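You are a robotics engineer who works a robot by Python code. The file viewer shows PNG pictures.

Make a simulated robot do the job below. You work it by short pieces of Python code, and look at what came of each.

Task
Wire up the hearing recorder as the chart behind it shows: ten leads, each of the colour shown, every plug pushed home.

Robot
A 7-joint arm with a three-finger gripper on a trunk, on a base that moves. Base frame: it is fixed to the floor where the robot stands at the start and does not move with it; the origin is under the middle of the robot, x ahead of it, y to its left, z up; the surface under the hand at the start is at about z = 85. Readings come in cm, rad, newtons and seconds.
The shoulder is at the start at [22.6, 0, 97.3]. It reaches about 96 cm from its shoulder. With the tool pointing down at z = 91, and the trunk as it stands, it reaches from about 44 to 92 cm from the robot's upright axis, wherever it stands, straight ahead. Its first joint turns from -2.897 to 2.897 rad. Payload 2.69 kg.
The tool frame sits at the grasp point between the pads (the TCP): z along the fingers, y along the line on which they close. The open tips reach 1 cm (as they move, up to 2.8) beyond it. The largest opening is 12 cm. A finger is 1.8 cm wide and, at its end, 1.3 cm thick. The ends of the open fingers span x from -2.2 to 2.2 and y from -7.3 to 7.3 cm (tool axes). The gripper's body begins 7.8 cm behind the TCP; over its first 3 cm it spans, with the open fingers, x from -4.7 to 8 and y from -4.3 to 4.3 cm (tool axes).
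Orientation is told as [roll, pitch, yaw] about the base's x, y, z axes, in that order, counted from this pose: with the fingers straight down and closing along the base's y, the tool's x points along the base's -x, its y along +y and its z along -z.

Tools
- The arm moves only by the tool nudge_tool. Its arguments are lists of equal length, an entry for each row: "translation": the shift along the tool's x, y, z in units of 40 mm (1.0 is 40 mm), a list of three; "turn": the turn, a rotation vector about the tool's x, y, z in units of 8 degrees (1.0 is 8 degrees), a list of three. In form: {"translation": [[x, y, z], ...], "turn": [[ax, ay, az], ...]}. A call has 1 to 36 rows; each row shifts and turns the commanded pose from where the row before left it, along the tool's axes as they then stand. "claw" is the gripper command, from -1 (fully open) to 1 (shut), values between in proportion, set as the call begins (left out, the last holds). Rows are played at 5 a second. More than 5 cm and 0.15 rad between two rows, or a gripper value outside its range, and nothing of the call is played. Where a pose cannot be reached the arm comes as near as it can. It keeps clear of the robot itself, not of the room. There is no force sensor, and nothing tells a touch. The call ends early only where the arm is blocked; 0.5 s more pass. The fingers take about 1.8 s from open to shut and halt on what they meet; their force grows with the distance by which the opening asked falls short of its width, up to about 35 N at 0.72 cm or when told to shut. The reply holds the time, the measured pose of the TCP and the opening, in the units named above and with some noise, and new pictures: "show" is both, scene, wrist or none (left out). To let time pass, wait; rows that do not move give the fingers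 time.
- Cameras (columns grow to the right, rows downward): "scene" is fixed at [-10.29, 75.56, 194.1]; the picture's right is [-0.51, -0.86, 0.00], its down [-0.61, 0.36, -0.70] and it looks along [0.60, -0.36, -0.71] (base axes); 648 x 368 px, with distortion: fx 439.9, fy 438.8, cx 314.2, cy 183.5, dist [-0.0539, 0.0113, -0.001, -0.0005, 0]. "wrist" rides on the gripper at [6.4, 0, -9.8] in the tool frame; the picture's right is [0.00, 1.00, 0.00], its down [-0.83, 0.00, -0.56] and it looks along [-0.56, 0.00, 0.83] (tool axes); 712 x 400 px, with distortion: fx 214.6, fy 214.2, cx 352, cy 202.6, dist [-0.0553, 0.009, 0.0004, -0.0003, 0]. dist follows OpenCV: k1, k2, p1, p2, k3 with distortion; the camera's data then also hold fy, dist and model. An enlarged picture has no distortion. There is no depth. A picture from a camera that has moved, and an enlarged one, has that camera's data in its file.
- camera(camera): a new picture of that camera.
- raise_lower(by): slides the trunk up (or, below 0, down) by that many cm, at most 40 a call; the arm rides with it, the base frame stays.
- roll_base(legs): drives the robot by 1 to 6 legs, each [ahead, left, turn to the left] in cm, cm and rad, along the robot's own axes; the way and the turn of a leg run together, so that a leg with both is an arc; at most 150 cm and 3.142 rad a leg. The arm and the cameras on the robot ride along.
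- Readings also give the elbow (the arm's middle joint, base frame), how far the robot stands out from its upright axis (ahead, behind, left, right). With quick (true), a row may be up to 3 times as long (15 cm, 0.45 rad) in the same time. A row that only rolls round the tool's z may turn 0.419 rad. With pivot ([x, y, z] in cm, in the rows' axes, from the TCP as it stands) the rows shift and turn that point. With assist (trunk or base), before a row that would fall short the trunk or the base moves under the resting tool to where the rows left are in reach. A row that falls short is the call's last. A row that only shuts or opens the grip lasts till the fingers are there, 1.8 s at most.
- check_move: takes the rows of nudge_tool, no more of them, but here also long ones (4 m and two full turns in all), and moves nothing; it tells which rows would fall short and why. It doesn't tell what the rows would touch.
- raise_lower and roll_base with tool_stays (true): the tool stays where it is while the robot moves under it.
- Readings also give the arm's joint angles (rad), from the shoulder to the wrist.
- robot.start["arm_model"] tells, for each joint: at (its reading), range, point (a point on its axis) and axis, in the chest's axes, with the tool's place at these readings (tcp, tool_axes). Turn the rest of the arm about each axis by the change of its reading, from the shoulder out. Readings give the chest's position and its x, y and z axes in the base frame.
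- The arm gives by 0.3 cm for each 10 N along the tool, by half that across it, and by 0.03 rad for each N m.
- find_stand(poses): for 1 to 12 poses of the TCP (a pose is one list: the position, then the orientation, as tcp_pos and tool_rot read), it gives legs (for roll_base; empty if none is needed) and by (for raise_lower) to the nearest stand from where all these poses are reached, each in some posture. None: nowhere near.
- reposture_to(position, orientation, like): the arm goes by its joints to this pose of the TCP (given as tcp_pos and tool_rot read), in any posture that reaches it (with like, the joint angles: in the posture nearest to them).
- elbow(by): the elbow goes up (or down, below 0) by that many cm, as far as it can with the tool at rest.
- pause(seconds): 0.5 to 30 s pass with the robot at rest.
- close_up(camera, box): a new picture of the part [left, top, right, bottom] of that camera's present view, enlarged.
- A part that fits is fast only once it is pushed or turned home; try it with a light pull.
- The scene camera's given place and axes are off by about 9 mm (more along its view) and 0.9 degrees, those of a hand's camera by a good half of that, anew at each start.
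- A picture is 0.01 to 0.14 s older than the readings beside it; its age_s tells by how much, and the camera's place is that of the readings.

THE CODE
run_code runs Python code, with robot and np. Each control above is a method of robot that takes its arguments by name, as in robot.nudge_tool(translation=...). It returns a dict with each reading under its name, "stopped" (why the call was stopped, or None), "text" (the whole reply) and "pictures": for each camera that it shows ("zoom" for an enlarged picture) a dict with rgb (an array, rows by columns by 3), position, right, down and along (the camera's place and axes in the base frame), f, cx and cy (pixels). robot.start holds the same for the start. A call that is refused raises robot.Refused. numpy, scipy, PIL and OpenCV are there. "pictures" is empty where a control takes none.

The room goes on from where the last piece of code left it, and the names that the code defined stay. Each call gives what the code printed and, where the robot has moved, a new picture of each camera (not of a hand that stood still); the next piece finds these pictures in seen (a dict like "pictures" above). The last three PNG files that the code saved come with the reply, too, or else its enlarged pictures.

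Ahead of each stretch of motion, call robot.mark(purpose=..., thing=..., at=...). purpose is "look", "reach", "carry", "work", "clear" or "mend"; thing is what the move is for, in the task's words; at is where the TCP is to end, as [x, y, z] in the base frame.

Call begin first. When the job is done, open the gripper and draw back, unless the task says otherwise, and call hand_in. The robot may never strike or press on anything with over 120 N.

Request:
begin()

```text
The code runs in /workdir/runs/start0.
time_s: 0.0
tcp_pos: [49.33, 7.76, 99.86]
tool_rot: [0.0, 0.001, -0.001]
width: 12.01
joint angles: [0.976, 1.916, -0.88, 2.227, -0.852, 1.843, -1.662]
elbow: [43.49, -25.75, 111.79]
trunk travel left (down, up): [-55.0, 6.3]
robot x, y, heading: [0.2, -0.44, 0.0]
stands out: [53.9, 30.6, 30.6, 32.7]
chest position: [12.54, 0.04, 97.28]
chest axes: [[1.0, 0.0, 0.0], [0.0, 1.0, 0.0], [0.0, 0.0, 1.0]]
at 0 s; pictures: scene, wrist
```

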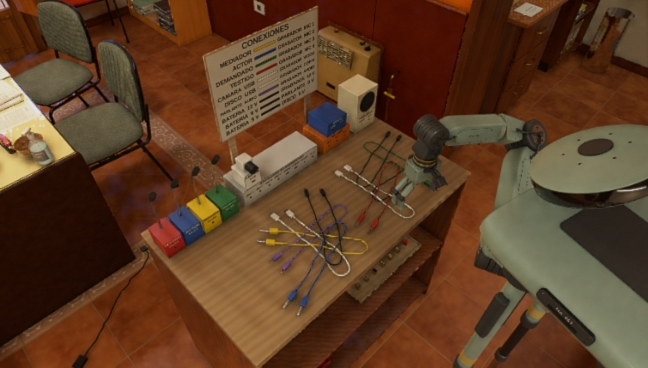

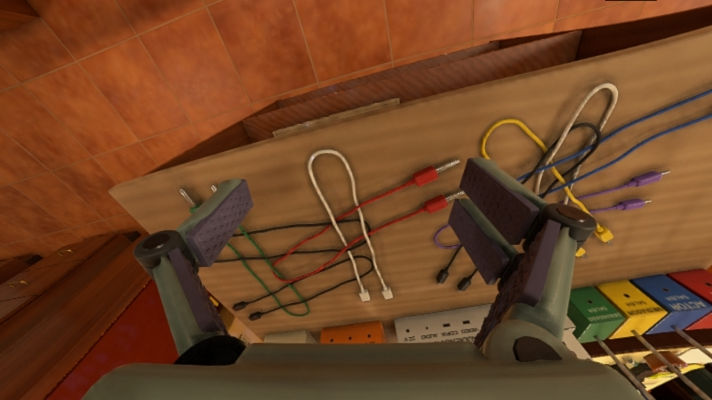

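```python
import numpy as np, cv2
from PIL import Image
print(robot.start.keys())
for k,v in robot.start.items():
    if k!='pictures': print(k, v)
for k,v in robot.start['pictures'].items():
    print(k, {a:b for a,b in v.items() if a!='rgb'})
r=robot.close_up(camera='scene', box=[195,0,335,145])
print(r['text'])
z=r['pictures']['zoom']; print(z['rgb'].shape, {a:b for a,b in z.items() if a!='rgb'})
Image.fromarray(z['rgb']).save('chart.png')
r=robot.close_up(camera='scene', box=[215,120,335,215])
Image.fromarray(r['pictures']['zoom']['rgb']).save('rec.png')
r=robot.close_up(camera='scene', box=[135,150,255,265])
Image.fromarray(r['pictures']['zoom']['rgb']).save('mics.png')
```

```text
dict_keys(['stopped', 'text', 'time_s', 'tcp_pos', 'tool_rot', 'width', 'joint angles', 'elbow', 'trunk travel left (down, up)', 'robot x, y, heading', 'stands out', 'chest position', 'chest axes', 'pictures', 'arm_model'])
stopped None
text time_s: 0.0
tcp_pos: [49.33, 7.76, 99.86]
tool_rot: [0.0, 0.001, -0.001]
width: 12.01
joint angles: [0.976, 1.916, -0.88, 2.227, -0.852, 1.843, -1.662]
elbow: [43.49, -25.75, 111.79]
trunk travel left (down, up): [-55.0, 6.3]
robot x, y, heading: [0.2, -0.44, 0.0]
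stands out: [53.9, 30.6, 30.6, 32.7]
chest position: [12.54, 0.04, 97.28]
chest axes: [[1.0, 0.0, 0.0], [0.0, 1.0, 0.0], [0.0, 0.0, 1.0]]
time_s 0.0
tcp_pos [49.33, 7.76, 99.86]
tool_rot [0.0, 0.001, -0.001]
width 12.01
joint angles [0.976, 1.916, -0.88, 2.227, -0.852, 1.843, -1.662]
elbow [43.49, -25.75, 111.79]
trunk travel left (down, up) [-55.0, 6.3]
robot x, y, heading [0.2, -0.44, 0.0]
stands out [53.9, 30.6, 30.6, 32.7]
chest position [12.54, 0.04, 97.28]
chest axes [[1.0, 0.0, 0.0], [0.0, 1.0, 0.0], [0.0, 0.0, 1.0]]
arm_model {'at': [0.97529, 1.91585, -0.87965, 2.22669, -0.85259, 1.84342, -1.66155], 'range': [[-2.86234, 2.86234], [-1.15192, 2.16421], [-2.56563, 2.56563], [0.03491, 2.56563], [-2.86234, 2.86234], [-2.00713, 2.00713], [-3.00197, 3.00197]], 'point': [[10.0, 0.0, 10.0], [10.0, 0.0, 0.0], [15.7, -8.41, 3.65], [30.83, -25.89, 14.29], [34.43, -15.71, 19.63], [36.57, 7.77, 26.22], [36.57, 7.77, 19.22]], 'axis': [[0.0, 0.0, -1.0], [-0.8278, -0.561, 0.0], [0.5279, -0.779, 0.3383], [-0.6739, -0.1418, 0.7251], [0.0877, 0.9591, 0.2691], [-0.9958, 0.0911, -0.0002], [0.0002, -0.0002, -1.0]], 'slides': [False, False, False, False, False, False, False], 'tcp': [36.58, 7.77, 2.68], 'tool_axes': [[-1.0, 0.0005, -0.0002], [0.0005, 1.0, -0.0002], [0.0002, -0.0002, -1.0]]}
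scene {'position': array([-10.29,  75.56, 194.1 ]), 'right': array([-0.5078, -0.8615,  0.    ]), 'down': array([-0.6139,  0.3618, -0.7016]), 'along': array([ 0.6044, -0.3562, -0.7126]), 'f': 439.9, 'cx': 314.2, 'cy': 183.5, 'fy': 438.8, 'dist': array([-0.0539,  0.0113, -0.001 , -0.0005,  0.    ]), 'model': 'radial', 'age_s': 0.037}
wrist {'position': array([ 42.69,   7.76, 109.76]), 'right': array([-2.7e-03,  1.0e+00, -8.0e-04]), 'down': array([0.831 , 0.0027, 0.5563]), 'along': array([ 5.563e-01,  8.000e-04, -8.310e-01]), 'f': 214.6, 'cx': 352.0, 'cy': 202.6, 'fy': 214.2, 'dist': array([-0.0553,  0.009 ,  0.0004, -0.0003,  0.    ]), 'model': 'radial', 'age_s': 0.026}
2.52 times; it has an f, cx and cy of its own
(372, 648, 3) {'position': array([-10.29,  75.56, 194.1 ]), 'right': array([-0.5078, -0.8615,  0.    ]), 'down': array([-0.6139,  0.3618, -0.7016]), 'along': array([ 0.6044, -0.3562, -0.7126]), 'f': 1110.3, 'cx': 449.6, 'cy': 469.4, 'age_s': 0.037}
at 0 s; pictures: chart.png, rec.png, mics.png
```

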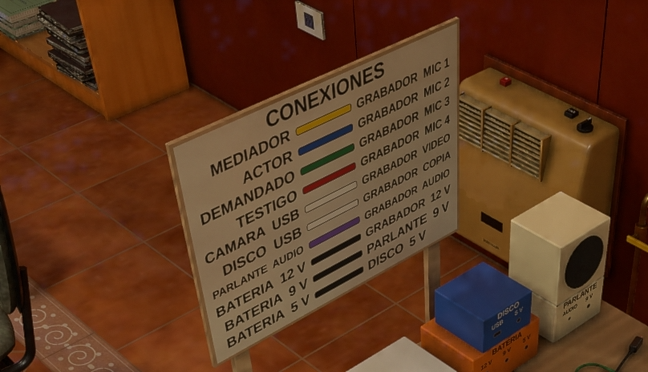

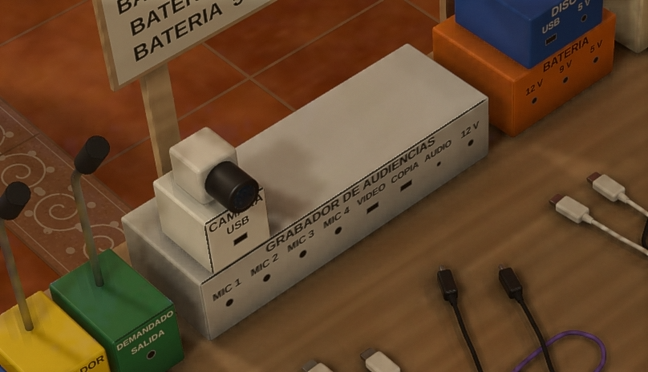

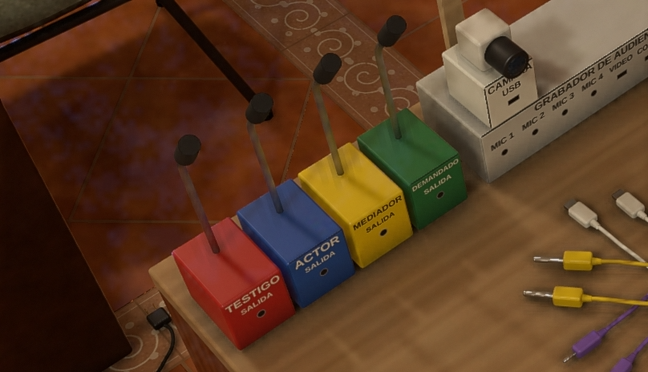

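```python
def zoom(cam, box, name=None):
    r=robot.close_up(camera=cam, box=list(box))
    z=r['pictures']['zoom']
    if name: Image.fromarray(z['rgb']).save(name)
    return z
z1=zoom('scene',[245,180,385,260],'a.png')
z2=zoom('scene',[245,240,385,320],'b.png')
z3=zoom('scene',[310,120,470,240],'c.png')
```

```text
at 0 s; pictures: a.png, b.png, c.png
```

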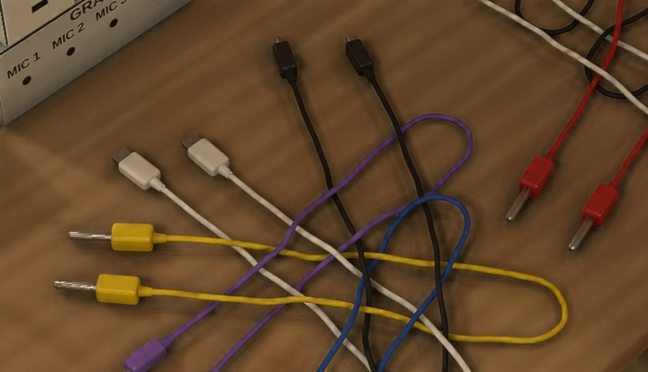

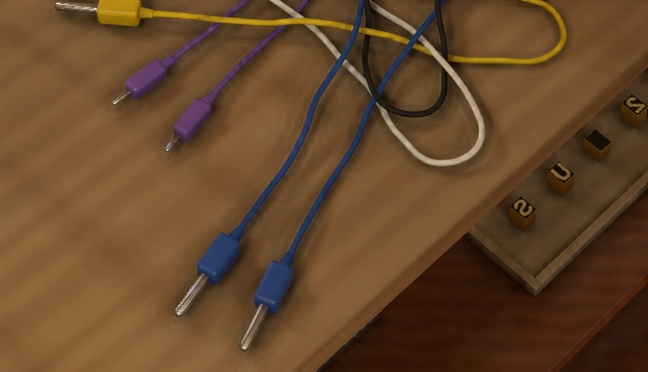

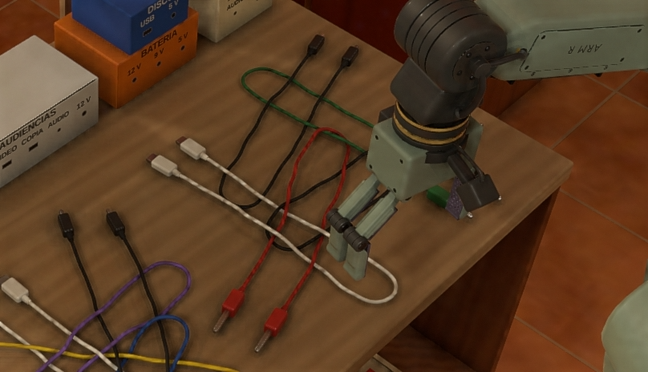

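```python
z1=zoom('scene',[290,70,398,160],'a.png')
z2=zoom('wrist',[160,130,470,330],'b.png')
z3=zoom('wrist',[410,70,712,330],'c.png')
```

```text
at 0 s; pictures: a.png, b.png, c.png
```

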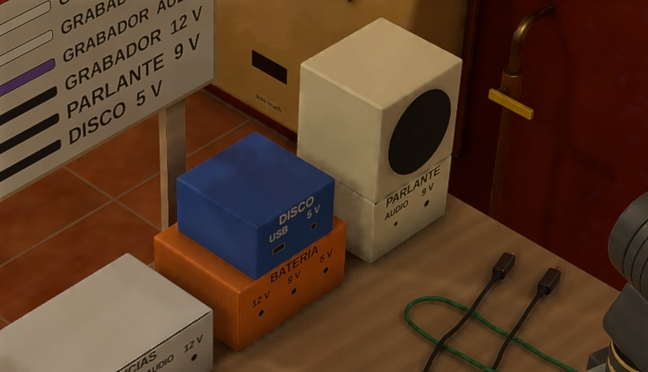

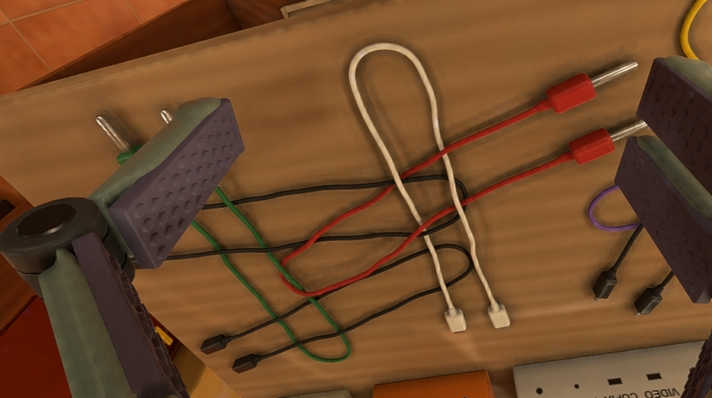

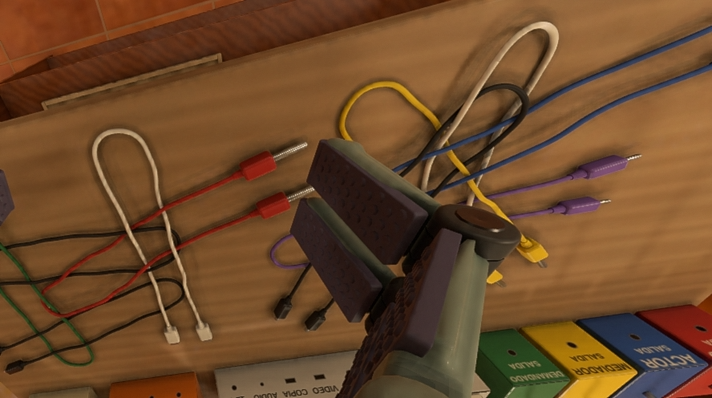

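```python
import time, os, pickle
from scipy.spatial.transform import Rotation as Rot
np.set_printoptions(precision=3, suppress=True, linewidth=150)
R0=np.array([[-1,0,0],[0,1,0],[0,0,-1.]])
def rpy2R(rpy): return Rot.from_euler('xyz',rpy).as_matrix()@R0
def R2rpy(R): return Rot.from_matrix(R@R0.T).as_euler('xyz')
def camR(p):
    M=np.array([p['right'],p['down'],p['along']]).T
    U,S,V=np.linalg.svd(M); return U@V
def proj(p,X):
    X=np.asarray(X,float); c=(X-p['position'])@camR(p)
    x=c[...,0]/c[...,2]; y=c[...,1]/c[...,2]
    if 'dist' in p:
        k1,k2,p1,p2,k3=p['dist']; r2=x*x+y*y; s=1+k1*r2+k2*r2*r2+k3*r2**3
        x,y=x*s+2*p1*x*y+p2*(r2+2*x*x), y*s+p1*(r2+2*y*y)+2*p2*x*y
    return np.stack([p['f']*x+p['cx'],p.get('fy',p['f'])*y+p['cy']],-1)
def ray(p,u,v):
    if 'dist' in p:
        K=np.array([[p['f'],0,p['cx']],[0,p['fy'],p['cy']],[0,0,1]])
        x,y=cv2.undistortPointsIter(np.array([[[u,v]]],float),K,np.array(p['dist']),None,None,(3,50,1e-9))[0,0]
    else: x=(u-p['cx'])/p['f']; y=(v-p['cy'])/p['f']
    d=camR(p)@np.array([x,y,1.]); return d/np.linalg.norm(d)
def onz(p,u,v,z):
    d=ray(p,u,v); return p['position']+d*(z-p['position'][2])/d[2]
t0=time.time()
tiles=[]
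for top in range(60,368-30,54):
    for left in range(130,470,96):
        b=[left,min(top,368-61),left+108,min(top,368-61)+61]
        tiles.append(zoom('scene',b))
print(len(tiles), time.time()-t0, tiles[0]['f'], tiles[0]['rgb'].shape)
S0=robot.start['pictures']['scene']; W0=robot.start['pictures']['wrist']
def sample(tiles,X):
    out=np.zeros(X.shape[:2]+(3,),np.float32); ws=np.zeros(X.shape[:2],np.float32)
    for t in tiles:
        uv=proj(t,X).astype(np.float32); h,w=t['rgb'].shape[:2]
        wt=np.clip(np.minimum(np.minimum(uv[...,0],w-1-uv[...,0]),np.minimum(uv[...,1],h-1-uv[...,1])),0,20)
        wt*= ((X-t['position'])@np.array(t['along'])>0)
        if wt.max()<=0: continue
        im=cv2.remap(t['rgb'],uv[...,0],uv[...,1],cv2.INTER_LINEAR)
        out+=im*wt[...,None]; ws+=wt
    return (out/np.maximum(ws,1e-6)[...,None]).astype(np.uint8)
def topdown(tiles,x0,x1,y0,y1,z,s=12,grid=10):
    xs=np.arange(x1,x0,-1/s); ys=np.arange(y1,y0,-1/s)
    X=np.stack(np.broadcast_arrays(xs[:,None],ys[None,:],z),-1)
    im=sample(tiles,X)
    im=(255*(im/255.)**0.75).astype(np.uint8)
    if grid:
        for x in np.arange(np.ceil(x0/grid)*grid,x1,grid):
            r=int((x1-x)*s); cv2.line(im,(0,r),(12,r),(0,255,255),1); cv2.putText(im,'%d'%x,(14,r+4),0,0.45,(0,255,255),1)
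            for y in np.arange(np.ceil(y0/grid)*grid,y1,grid):
                cv2.drawMarker(im,(int((y1-y)*s),r),(0,255,255),cv2.MARKER_CROSS,7,1)
        for y in np.arange(np.ceil(y0/grid)*grid,y1,grid):
            c=int((y1-y)*s); cv2.putText(im,'%d'%y,(c-8,14),0,0.45,(0,255,255),1)
    return im
tiles0=tiles
Image.fromarray(topdown(tiles,20,105,-35,85,85.5,s=12)).save('a.png')
```

```text
24 26.026522636413574 2590.1 (372, 648, 3)
at 0 s; pictures: a.png
```

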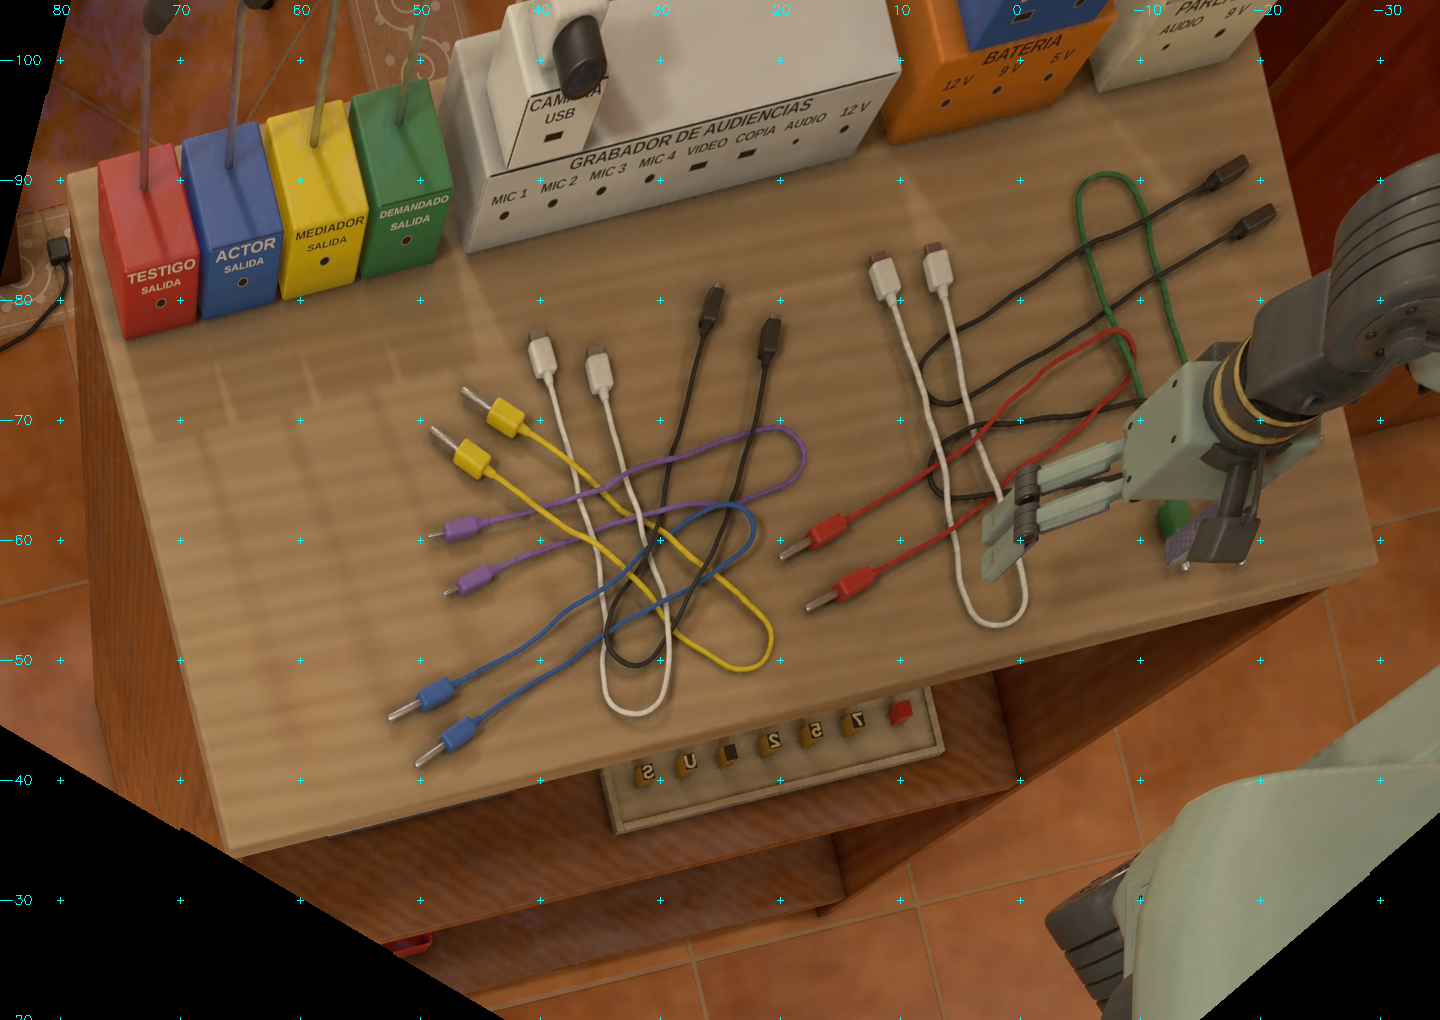

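```python
Image.fromarray(topdown(tiles0,40,84,14,56,85.5,s=28,grid=5)).save('a.png')
wt=[]
for top in range(60,340,110):
    for left in range(100,712-100,200):
        l=min(left,712-237); t=min(top,400-133)
        wt.append(zoom('wrist',[l,t,l+237,t+133]))
wt0=wt
Image.fromarray(topdown(wt0,40,100,-35,60,85.5,s=15,grid=5)).save('b.png')
Image.fromarray(topdown(tiles0,50,95,-25,22,85.5,s=26,grid=5)).save('c.png')
```

```text
at 0 s; pictures: a.png, b.png, c.png
```

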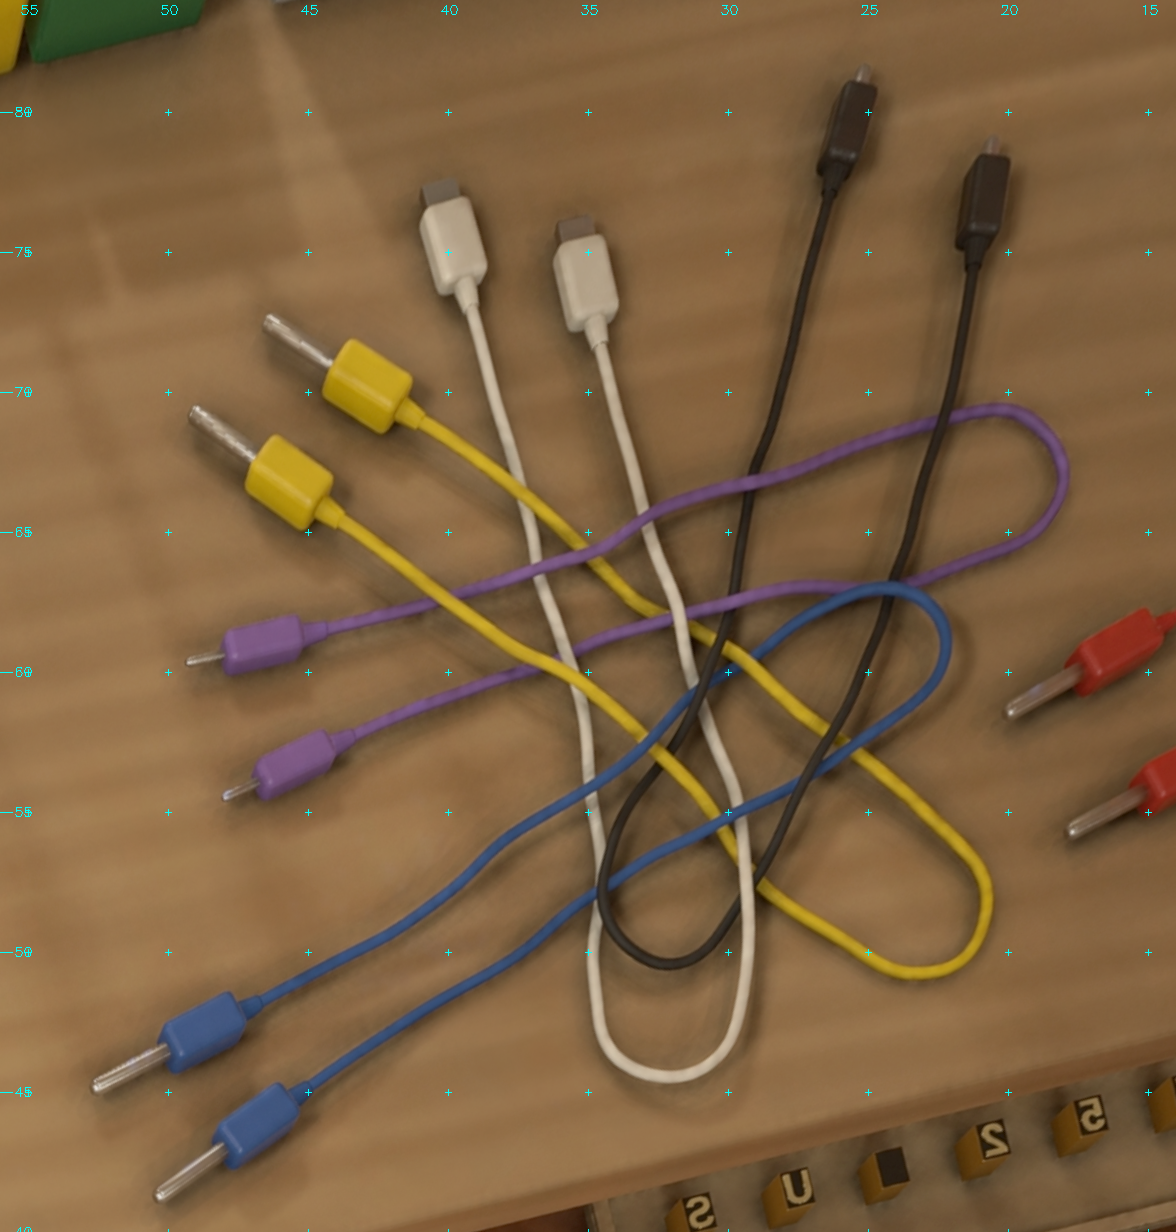

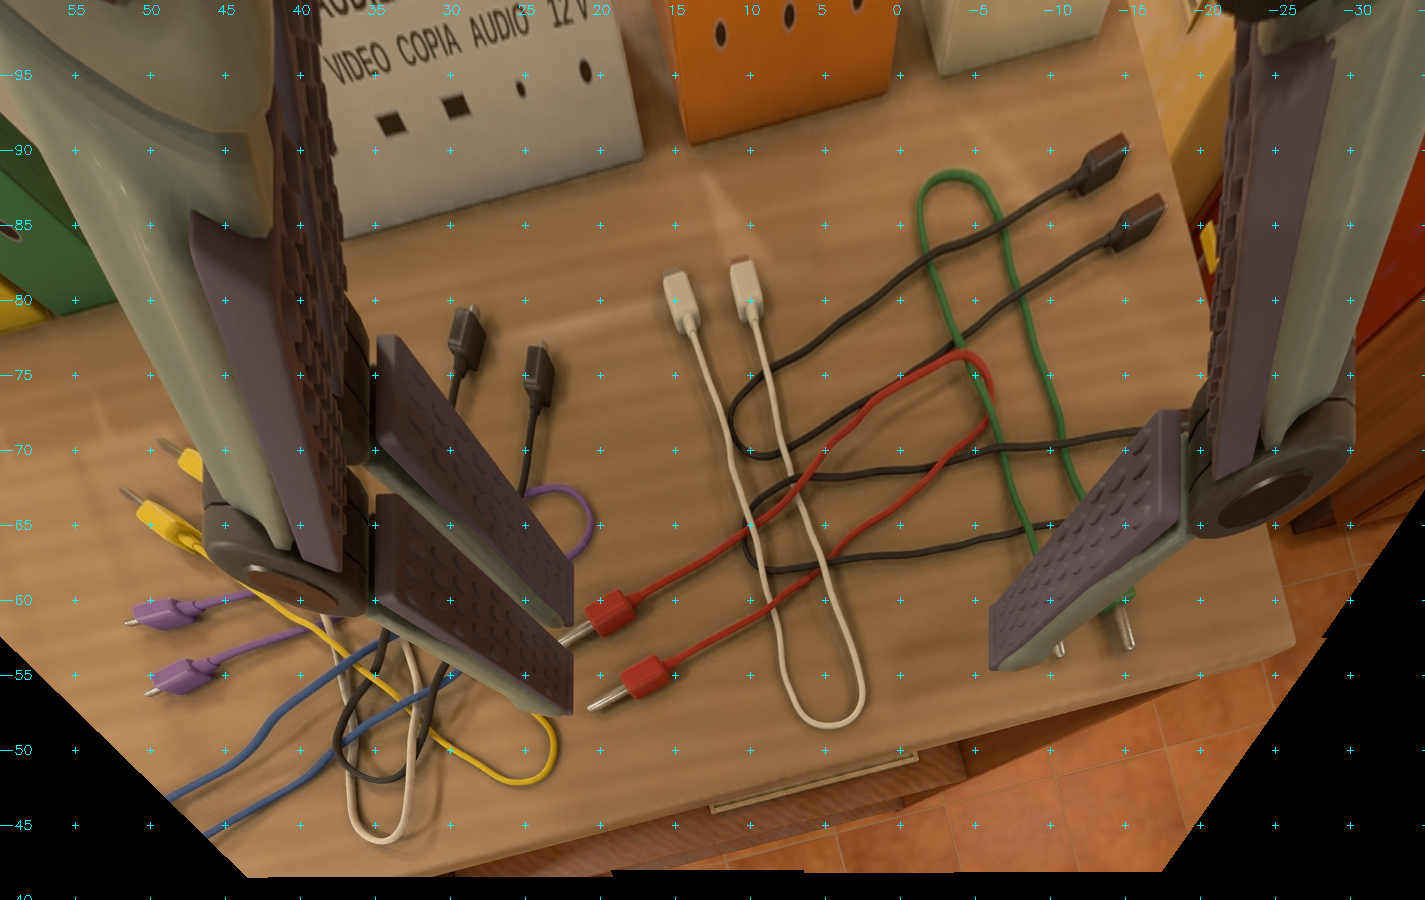

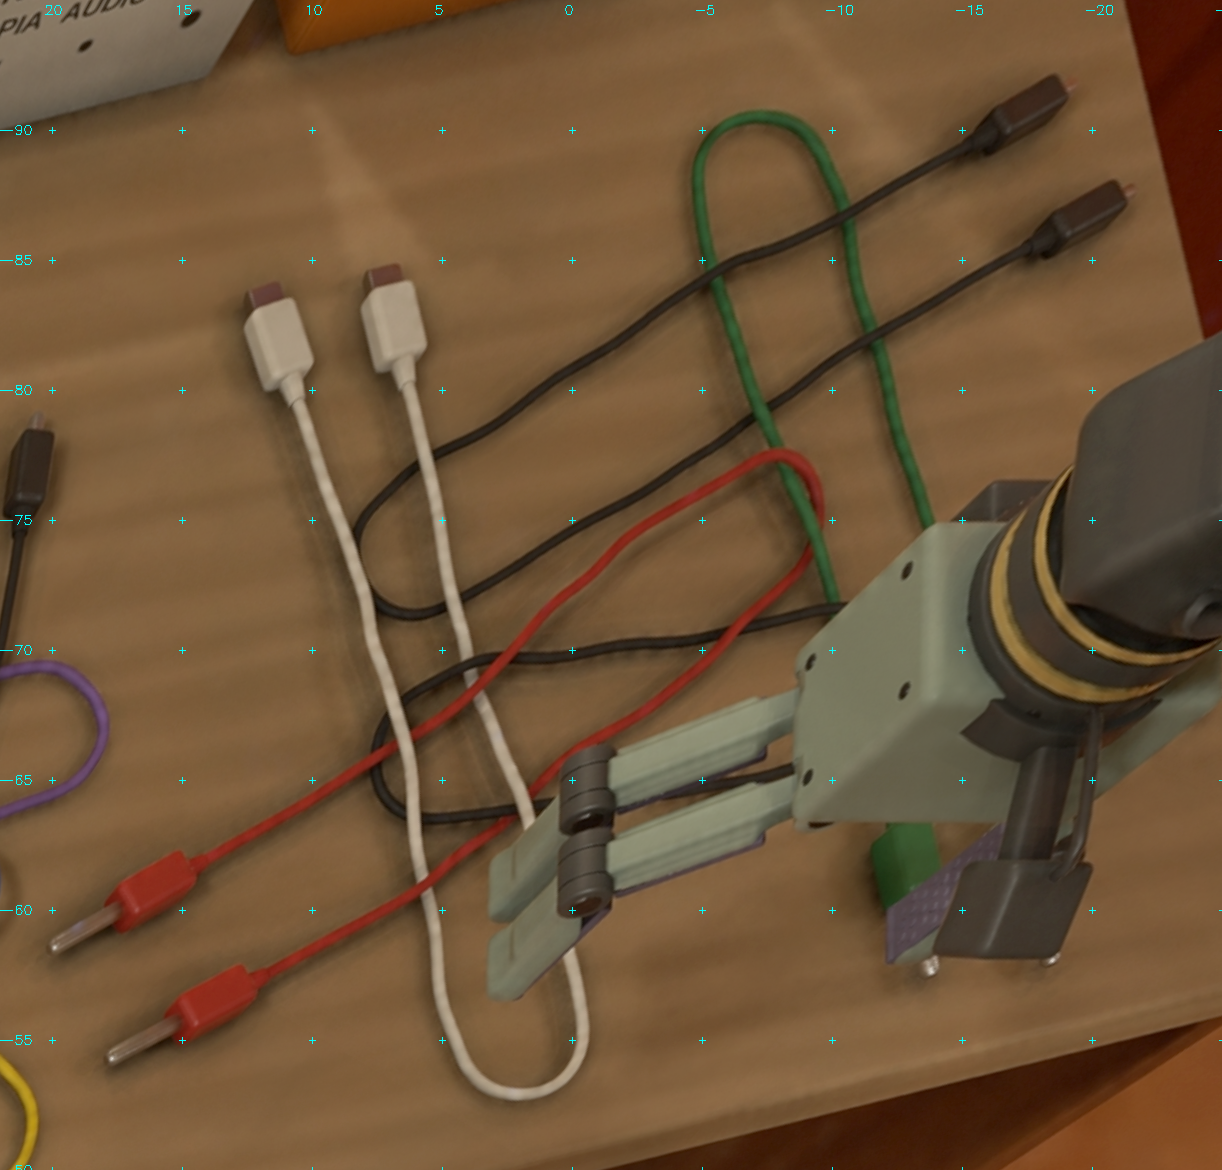

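```python
for i in range(4):
    r=robot.camera(camera='wrist')
    p=r['pictures']['wrist']; print(p['position'],p['right'],p['down'],p['along'])
print(r['text'], r.keys())
def virt(tiles,C,target,fovcm,size=(1200,900),up=(0,0,1),Rm=None,gam=0.75):
    # virtual pinhole view from camera centre C towards target; fovcm = width at target
    C=np.array(C,float); a=np.array(target,float)-C; D=np.linalg.norm(a); a/=D
    rgt=np.cross(a,up); rgt/=np.linalg.norm(rgt); dn=np.cross(a,rgt)
    f=size[0]*D/fovcm; cx=(size[0]-1)/2; cy=(size[1]-1)/2
    u,v=np.meshgrid(np.arange(size[0]),np.arange(size[1]))
    X=C+100*(a+((u-cx)/f)[...,None]*rgt+((v-cy)/f)[...,None]*dn)
    im=sample(tiles,X); im=(255*(im/255.)**gam).astype(np.uint8)
    return dict(rgb=im,position=C,right=rgt,down=dn,along=a,f=f,cx=cx,cy=cy)
def save(p,name): Image.fromarray(p['rgb'] if isinstance(p,dict) else p).save(name)
V1=virt(tiles0,S0['position'],[84,58,92],52,(1400,1000)); save(V1,'a.png')
V2=virt(tiles0,S0['position'],[96,6,92],52,(1400,1000)); save(V2,'b.png')
V3=virt(tiles0,S0['position'],[52,4,108],30,(1000,1000)); save(V3,'c.png')
```

```text
[ 42.69   7.76 109.76] [-0.003  1.    -0.001] [0.831 0.003 0.556] [ 0.556  0.001 -0.831]
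[ 42.69   7.76 109.76] [-0.003  1.    -0.001] [0.831 0.003 0.556] [ 0.556  0.001 -0.831]
[ 42.69   7.76 109.76] [-0.003  1.    -0.001] [0.831 0.003 0.556] [ 0.556  0.001 -0.831]
[ 42.69   7.76 109.76] [-0.003  1.    -0.001] [0.831 0.003 0.556] [ 0.556  0.001 -0.831]
taken dict_keys(['stopped', 'text', 'taken', 'pictures'])
at 0 s; pictures: a.png, b.png, c.png
```

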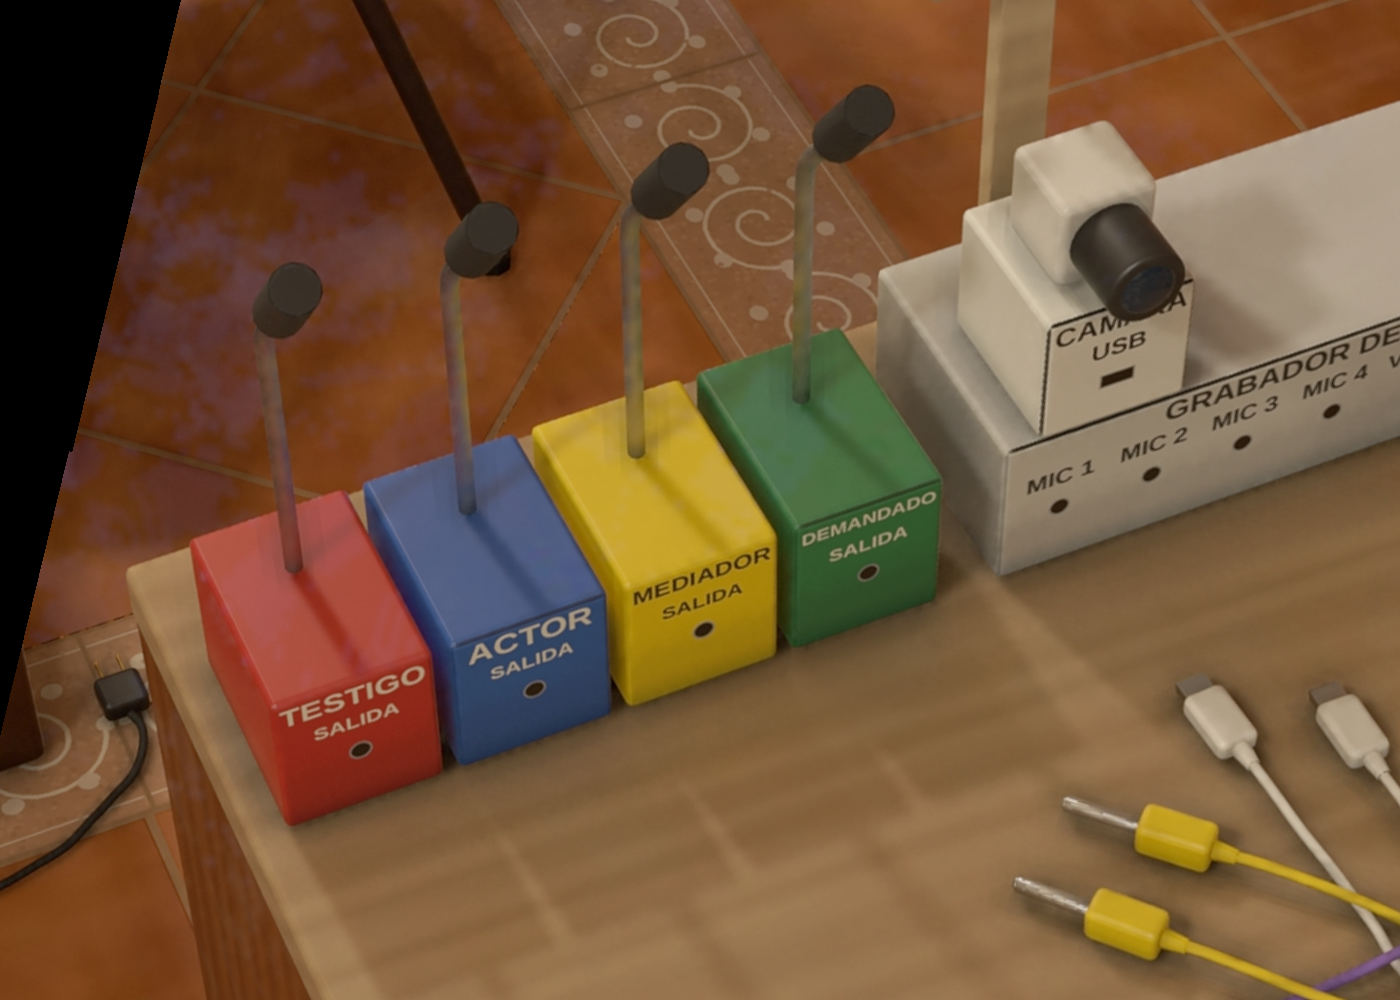

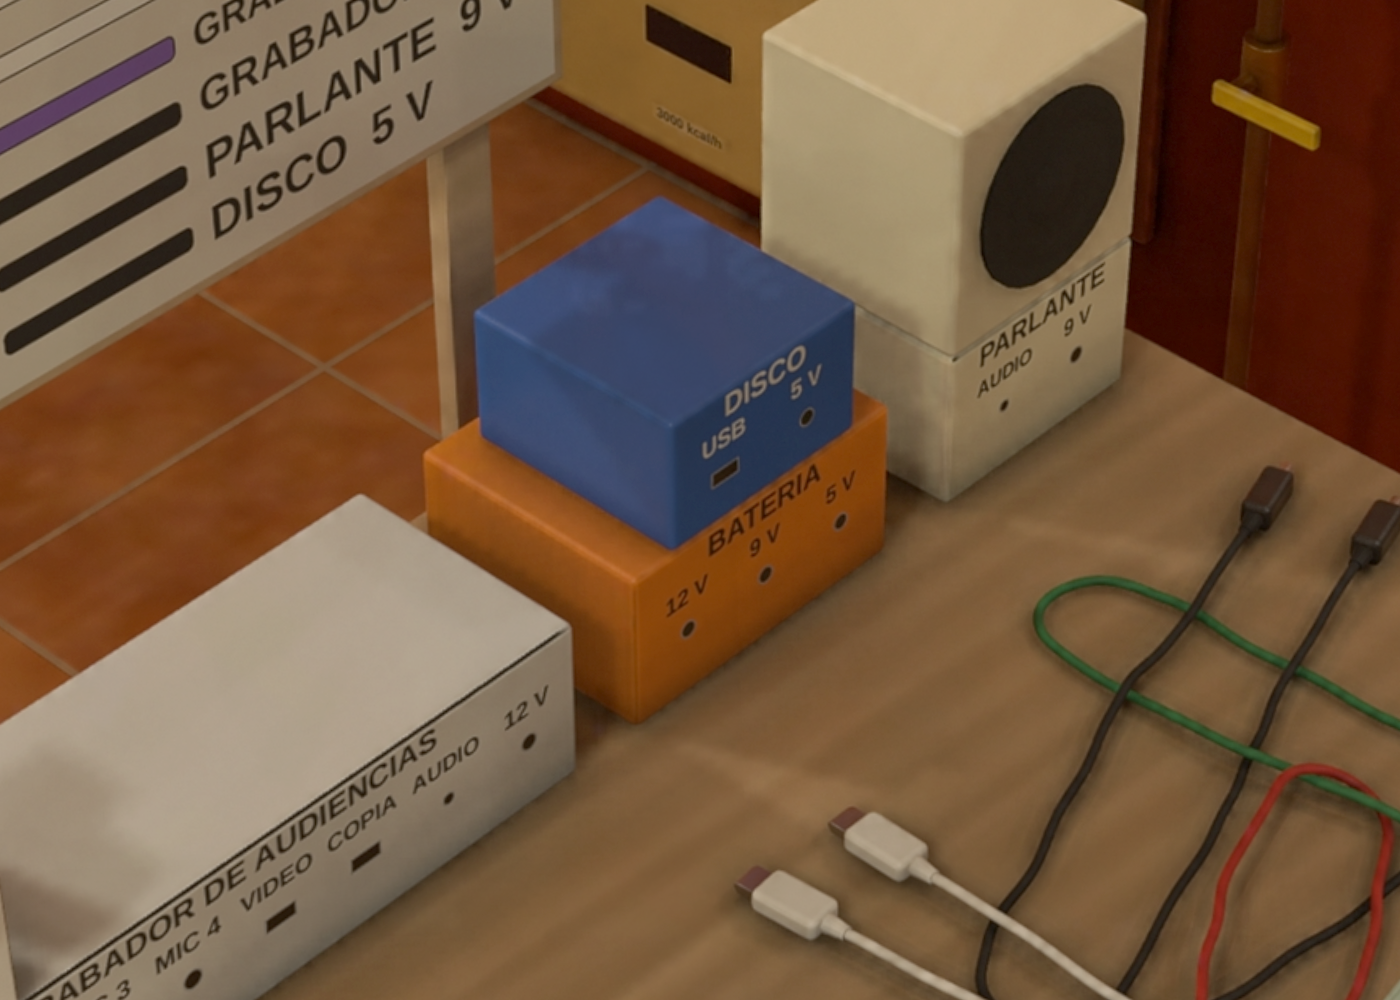

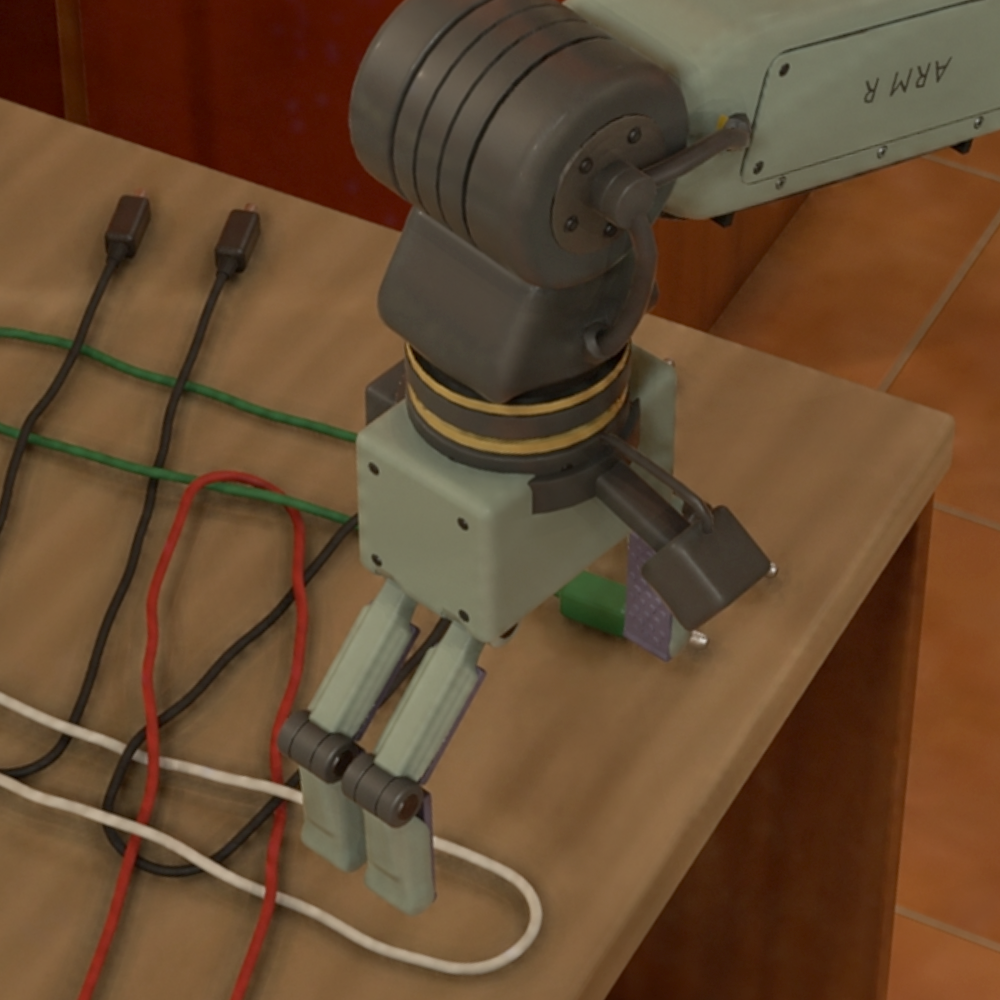

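```python
from scipy.optimize import least_squares
AM=robot.start['arm_model']
q0=np.array(AM['at']); QR=np.array(AM['range']); AP=np.array(AM['point']); AA=np.array(AM['axis']); AA=AA/np.linalg.norm(AA,axis=1)[:,None]
def fk_local(q):
    R=np.eye(3); t=np.zeros(3); pts=[]
    for i in range(7):
        pts.append(R@AP[i]+t)
        Ri=Rot.from_rotvec(AA[i]*(q[i]-q0[i])).as_matrix()
        t=t+R@(AP[i]-Ri@AP[i]); R=R@Ri
    return R@np.array(AM['tcp'])+t, R@np.array(AM['tool_axes']).T, np.array(pts)
def Rz(a): return Rot.from_euler('z',a).as_matrix()
def fk(q,chest,hd):
    p,R,pts=fk_local(q); Z=Rz(hd)
    return Z@p+chest, Z@R, pts@Z.T+chest
def toolR(yaw,tilt=0.): return rpy2R([0,-tilt,yaw])
print(toolR(0,0.2))
def ik(p,R,chest,hd,qs,w=0.3):
    def res(q):
        pp,RR,_=fk(q,chest,hd)
        return np.r_[(pp-p),30*Rot.from_matrix(RR@R.T).as_rotvec(),w*0.05*(q-qs)]
    s=least_squares(res,np.clip(qs,QR[:,0]+1e-3,QR[:,1]-1e-3),bounds=(QR[:,0],QR[:,1]))
    return s.x,np.linalg.norm(s.fun[:6])
PSI=np.radians(14.5)
def T2B(u,v,z=0): return Rz(PSI)@np.array([u,v,z])
def B2T(p): return Rz(-PSI)@np.array(p)
plugs0={'K1a':(77.3,28.9,-15),'K1b':(75,24,-10),'W1a':(73,43,15),'W1b':(72,38,12),'W2a':(79.8,14.6,15),'W2b':(80.5,10.2,12),
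'K2a':(88.5,-13.5,-59),'K2b':(85,-16,-59),'K3a':(71,-19,-85),'K3b':(66,-18,-85),'Ya':(68.3,46,56),'Yb':(65,49,53),'Pa':(59,49.5,102),'Pb':(55,48.5,116),
'Ba':(45.5,52,118),'Bb':(42,50,126),'Ra':(59,19.3,120),'Rb':(55,17,120),'Ga':(60,-9.7,195),'Gb':(60.5,-14,195)}
socks={'TEST':53,'MED':39,'MIC1':23,'VID':7,'12V':-5,'B5':-21,'P9':-34}
for nm,(bu,bv) in {'B':(9,0),'A':(9,19),'C':(11,9)}.items():
    chest=T2B(bu+12.54,bv,100.); print('stand',nm,T2B(bu,bv))
    qs=np.array([0.7,1.9,-0.9,1.6,2.3,-1.6,0.5])
    for k,(x,y,yw) in plugs0.items():
        q,e=ik(np.array([x,y,88.]),toolR(np.radians(yw),0.0),chest,PSI,qs); print(' ',k,q.round(2),round(e,2),fk(q,chest,PSI)[2][3].round(0))
    for k,v in socks.items():
        q,e=ik(T2B(88.5,v,91),toolR(PSI,0.1),chest,PSI,qs); print(' ',k,q.round(2),round(e,2),fk(q,chest,PSI)[2][3].round(0))
```

```text
[[-0.98   0.     0.199]
 [ 0.     1.     0.   ]
 [-0.199  0.    -0.98 ]]
stand B [8.713 2.253 0.   ]
  K1a [ 0.72  1.92 -1.57  1.71  1.91 -1.52  1.5 ] 0.0 [ 62.  -4. 112.]
  K1b [ 0.88  1.93 -1.54  1.86  1.93 -1.5   1.41] 0.0 [ 60.  -9. 113.]
  W1a [ 0.36  1.86 -1.56  1.55  1.86 -1.58  1.19] 0.0 [ 65.   8. 110.]
  W1b [ 0.51  1.89 -1.55  1.71  1.89 -1.55  1.25] 0.0 [ 64.   3. 111.]
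  W2a [ 1.03  1.83 -1.49  1.77  1.85 -1.6   0.74] 0.0 [ 58. -14. 110.]
  W2b [ 1.11  1.83 -1.49  1.76  1.84 -1.6   0.7 ] 0.0 [ 56. -16. 109.]
  K2a [ 1.23  1.82 -1.6   1.23  1.81 -1.63  1.28] 0.0 [ 53. -19. 109.]
  K2b [ 1.36  1.83 -1.59  1.35  1.83 -1.61  1.28] 0.0 [ 49. -22. 109.]
  K3a [ 1.78  2.   -1.6   1.81  1.98 -1.44  1.74] 0.0 [ 35. -25. 115.]
  K3b [ 1.93  2.03 -1.55  1.98  2.   -1.41  1.76] 0.0 [ 31. -25. 116.]
  Ya [ 0.29  1.82 -1.52  1.62  1.83 -1.61  0.61] 0.0 [ 65.  10. 109.]
  Yb [ 0.21  1.83 -1.53  1.62  1.84 -1.6   0.74] 0.0 [ 65.  13. 110.]
  Pa [ 0.18  1.8  -1.47  1.74  1.82 -1.63  0.06] 0.0 [ 65.  14. 109.]
  Pb [ 0.18  1.8  -1.44  1.86  1.83 -1.63 -0.07] 0.0 [ 65.  14. 109.]
  Ba [-0.01  1.82 -1.45  1.89  1.85 -1.6   0.12] 0.0 [ 63.  20. 109.]
  Bb [-0.02  1.83 -1.43  1.99  1.87 -1.59  0.08] 0.0 [ 63.  21. 110.]
  Ra [ 1.07  1.63 -1.21  2.4   1.88 -1.77 -0.47] 0.0 [ 58. -16. 103.]
  Rb [ 1.13  1.57 -1.13  2.53  1.94 -1.82 -0.4 ] 0.0 [ 56. -18. 101.]
  Ga [ 1.84  1.41 -1.13  2.29  1.75 -2.01 -2.7 ] 0.0 [ 33. -28.  96.]
  Gb [ 1.9   1.42 -1.14  2.2   1.7  -2.01 -2.85] 0.0 [ 31. -28.  96.]
  TEST [-0.67  1.74 -1.32  0.2   1.27 -1.63  0.85] 4.02 [ 49.  38. 107.]
  MED [-0.19  1.81 -1.6   0.84  1.68 -1.66  1.03] 0.0 [ 61.  26. 109.]
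  MIC1 [ 0.29  1.86 -1.55  1.33  1.77 -1.6   1.05] 0.0 [ 65.  10. 110.]
  VID [ 0.67  1.87 -1.51  1.53  1.79 -1.58  0.88] 0.0 [ 63.  -3. 111.]
  12V [ 0.89  1.85 -1.48  1.54  1.78 -1.59  0.67] 0.0 [ 60. -10. 110.]
  B5 [ 1.07  1.81 -1.48  1.37  1.76 -1.61  0.32] 0.0 [ 57. -15. 109.]
  P9 [ 1.09  1.79 -1.5   1.04  1.73 -1.64 -0.03] 0.0 [ 57. -16. 108.]
stand A [ 3.956 20.648  0.   ]
  K1a [ 1.08  1.87 -1.54  1.7   1.87 -1.57  1.14] 0.0 [ 52.   3. 111.]
  K1b [ 1.22  1.86 -1.5   1.79  1.87 -1.57  1.  ] 0.0 [ 48.  -0. 110.]
  W1a [ 0.82  1.86 -1.51  1.76  1.86 -1.57  0.94] 0.0 [ 57.  11. 110.]
  W1b [ 0.96  1.86 -1.49  1.85  1.88 -1.56  0.94] 0.0 [ 54.   7. 111.]
  W2a [ 1.26  1.78 -1.49  1.55  1.78 -1.65  0.3 ] 0.0 [ 48.  -1. 108.]
  W2b [ 1.29  1.78 -1.5   1.47  1.77 -1.66  0.24] 0.0 [ 47.  -2. 108.]
  K2a [ 0.91  1.7  -1.34  0.2   1.36 -1.7   0.56] 2.23 [ 56.   7. 106.]
  K2b [ 0.97  1.7  -1.24  0.2   1.27 -1.74  0.5 ] 1.05 [ 55.   6. 106.]
  K3a [ 1.6   1.8  -1.61  1.1   1.79 -1.64  1.24] 0.0 [ 37.  -7. 108.]
  K3b [ 1.77  1.84 -1.6   1.33  1.84 -1.6   1.3 ] 0.0 [ 31.  -8. 109.]
  Ya [ 0.79  1.82 -1.45  1.88  1.84 -1.61  0.38] 0.0 [ 58.  12. 109.]
  Yb [ 0.73  1.84 -1.45  1.93  1.86 -1.59  0.55] 0.0 [ 58.  14. 110.]
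  Pa [ 0.72  1.77 -1.36  2.09  1.85 -1.65 -0.12] 0.0 [ 59.  14. 108.]
  Pb [ 0.74  1.74 -1.32  2.22  1.86 -1.67 -0.26] 0.0 [ 59.  13. 107.]
  Ba [ 0.56  1.79 -1.29  2.35  1.93 -1.61  0.02] 0.0 [ 60.  19. 109.]
  Bb [ 0.56  1.78 -1.24  2.45  1.96 -1.62 -0.01] 0.0 [ 60.  19. 109.]
  Ra [ 1.56  1.52 -1.18  2.3   1.8  -1.89 -1.08] 0.0 [38. -8. 99.]
  Rb [ 1.66  1.42 -1.11  2.4   1.81 -1.99 -1.09] 0.0 [35. -9. 96.]
  Ga [ 1.89  1.49 -1.2   1.9   1.57 -1.96 -3.  ] 6.35 [ 27. -10.  98.]
  Gb [ 1.91  1.57 -1.28  1.85  1.57 -1.87 -3.  ] 9.11 [ 26. -10. 101.]
  TEST [-0.02  1.83 -1.58  1.04  1.72 -1.64  1.07] 0.0 [ 58.  39. 109.]
  MED [ 0.37  1.87 -1.55  1.39  1.77 -1.6   1.03] 0.0 [ 60.  26. 111.]
  MIC1 [ 0.73  1.87 -1.5   1.54  1.79 -1.58  0.83] 0.0 [ 58.  14. 111.]
  VID [ 0.99  1.83 -1.48  1.49  1.77 -1.6   0.52] 0.0 [ 54.   6. 110.]
  12V [ 1.09  1.8  -1.48  1.31  1.75 -1.62  0.25] 0.0 [ 52.   3. 109.]
  B5 [ 1.03  1.78 -1.52  0.79  1.71 -1.65 -0.23] 0.0 [ 53.   4. 108.]
  P9 [ 0.86  1.72 -1.13  0.2   1.22 -1.64 -0.67] 4.03 [ 57.   9. 107.]
stand C [ 8.396 11.468  0.   ]
  K1a [ 0.95  1.92 -1.54  1.82  1.92 -1.51  1.37] 0.0 [ 58.  -2. 112.]
  K1b [ 1.11  1.92 -1.5   1.93  1.92 -1.51  1.25] 0.0 [ 55.  -6. 112.]
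  W1a [ 0.62  1.88 -1.53  1.76  1.89 -1.55  1.13] 0.0 [ 63.   8. 111.]
  W1b [ 0.77  1.9  -1.51  1.88  1.91 -1.53  1.16] 0.0 [ 61.   3. 112.]
  W2a [ 1.22  1.81 -1.47  1.77  1.83 -1.62  0.57] 0.0 [ 53. -10. 109.]
  W2b [ 1.28  1.8  -1.47  1.73  1.82 -1.63  0.51] 0.0 [ 51. -11. 109.]
  K2a [ 1.24  1.78 -1.59  0.98  1.76 -1.67  1.04] 0.0 [ 53. -10. 107.]
  K2b [ 1.36  1.79 -1.59  1.1   1.78 -1.65  1.03] 0.0 [ 49. -13. 108.]
  K3a [ 1.79  1.9  -1.6   1.58  1.9  -1.54  1.52] 0.0 [ 35. -17. 112.]
  K3b [ 1.94  1.93 -1.57  1.76  1.93 -1.5   1.54] 0.0 [ 30. -17. 113.]
  Ya [ 0.56  1.84 -1.47  1.84  1.86 -1.59  0.58] 0.0 [ 64.  10. 110.]
  Yb [ 0.48  1.86 -1.48  1.87  1.87 -1.57  0.73] 0.0 [ 65.  13. 111.]
  Pa [ 0.44  1.81 -1.41  2.    1.85 -1.62  0.06] 0.0 [ 65.  14. 109.]
  Pb [ 0.44  1.8  -1.37  2.11  1.87 -1.62 -0.07] 0.0 [ 65.  14. 109.]
  Ba [ 0.23  1.84 -1.38  2.17  1.9  -1.57  0.16] 0.0 [ 65.  21. 110.]
  Bb [ 0.22  1.85 -1.34  2.27  1.93 -1.56  0.13] 0.0 [ 65.  22. 111.]
  Ra [ 1.35  1.51 -1.14  2.45  1.87 -1.89 -0.7 ] 0.0 [ 50. -13.  99.]
  Rb [ 1.41  1.4  -1.05  2.56  1.93 -2.   -0.66] 0.0 [ 47. -14.  95.]
  Ga [ 1.96  1.42 -1.15  2.11  1.66 -2.01 -3.  ] 0.23 [ 29. -19.  96.]
  Gb [ 1.96  1.44 -1.16  2.05  1.63 -2.01 -3.  ] 3.11 [ 29. -19.  97.]
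  TEST [-0.34  1.8  -1.6   0.7   1.66 -1.68  1.04] 0.0 [ 57.  40. 108.]
  MED [ 0.13  1.86 -1.57  1.26  1.76 -1.62  1.14] 0.0 [ 64.  25. 110.]
  MIC1 [ 0.55  1.89 -1.52  1.55  1.8  -1.57  1.02] 0.0 [ 64.  11. 111.]
  VID [ 0.89  1.86 -1.47  1.63  1.8  -1.57  0.76] 0.0 [ 60.  -0. 111.]
  12V [ 1.06  1.83 -1.46  1.55  1.78 -1.59  0.51] 0.0 [ 57.  -6. 110.]
  B5 [ 1.17  1.79 -1.48  1.26  1.74 -1.63  0.12] 0.0 [ 54.  -9. 108.]
  P9 [ 1.07  1.78 -1.52  0.76  1.7  -1.66 -0.29] 0.0 [ 57.  -6. 107.]
at 0 s; pictures: none, as the robot has not moved
```

```python
chest0=np.array([12.54,0.04,97.28])
qs=np.array([0.9,1.95,-1.4,1.9,2.1,-1.6,1.4])
pe=np.array([63,9,102.]); ye=np.radians(-25)
qe,e=ik(pe,toolR(ye),chest0,0,qs); print(qe,e,fk(qe,chest0,0)[2][3])
for s in np.linspace(0,1,11):
    p,R,pts=fk(q0+(qe-q0)*s,chest0,0); print(round(s,1),p,R[:,2],pts[3],pts[5])
print(robot.find_stand(poses=[[*T2B(88.5,-34,91),0,-0.2,PSI],[*T2B(88.5,7,91),0,-0.1,PSI]])['text'])
help(robot.nudge_tool)
```

```text
[ 0.886  2.15  -1.222  1.805  2.221 -1.722  1.512] 2.5995997368332657e-06 [ 43.755 -20.684 117.988]
0.0 [49.12  7.81 99.96] [ 0. -0. -1.] [ 43.37 -25.85 111.57] [ 49.11   7.81 123.5 ]
0.1 [ 44.146  16.741 102.792] [-0.274  0.363 -0.891] [ 43.487 -25.365 112.253] [ 50.584   8.185 123.755]
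0.2 [ 41.721  24.391 110.007] [-0.439  0.675 -0.593] [ 43.587 -24.872 112.927] [ 52.052   8.512 123.98 ]
0.3 [ 44.085  29.745 119.074] [-0.4    0.89  -0.217] [ 43.669 -24.37  113.592] [ 53.508   8.787 124.181]
0.4 [ 51.378  32.172 126.537] [-0.152  0.984  0.092] [ 43.734 -23.861 114.248] [ 54.948   9.006 124.365]
0.5 [ 61.538  31.588 129.502] [0.22  0.952 0.211] [ 43.782 -23.345 114.895] [ 56.368   9.165 124.54 ]
0.6 [ 71.162  28.495 126.871] [0.569 0.817 0.092] [ 43.812 -22.823 115.532] [ 57.762   9.262 124.712]
0.7 [ 76.929  23.827 119.788] [ 0.756  0.617 -0.217] [ 43.825 -22.296 116.16 ] [ 59.126   9.296 124.891]
0.8 [ 76.962  18.612 111.144] [ 0.701  0.397 -0.592] [ 43.819 -21.763 116.779] [ 60.456   9.263 125.083]
0.9 [ 71.558  13.597 104.363] [ 0.417  0.188 -0.889] [ 43.796 -21.225 117.388] [ 61.746   9.165 125.297]
1.0 [ 63.   9. 102.] [ 0.  0. -1.] [ 43.755 -20.684 117.988] [ 62.992   9.002 125.54 ]
legs: [[15.0, 0.0, 0.0]]
by: 0.0
Help on function call in module __main__:

call(**given)
at 0 s; pictures: scene, wrist
```

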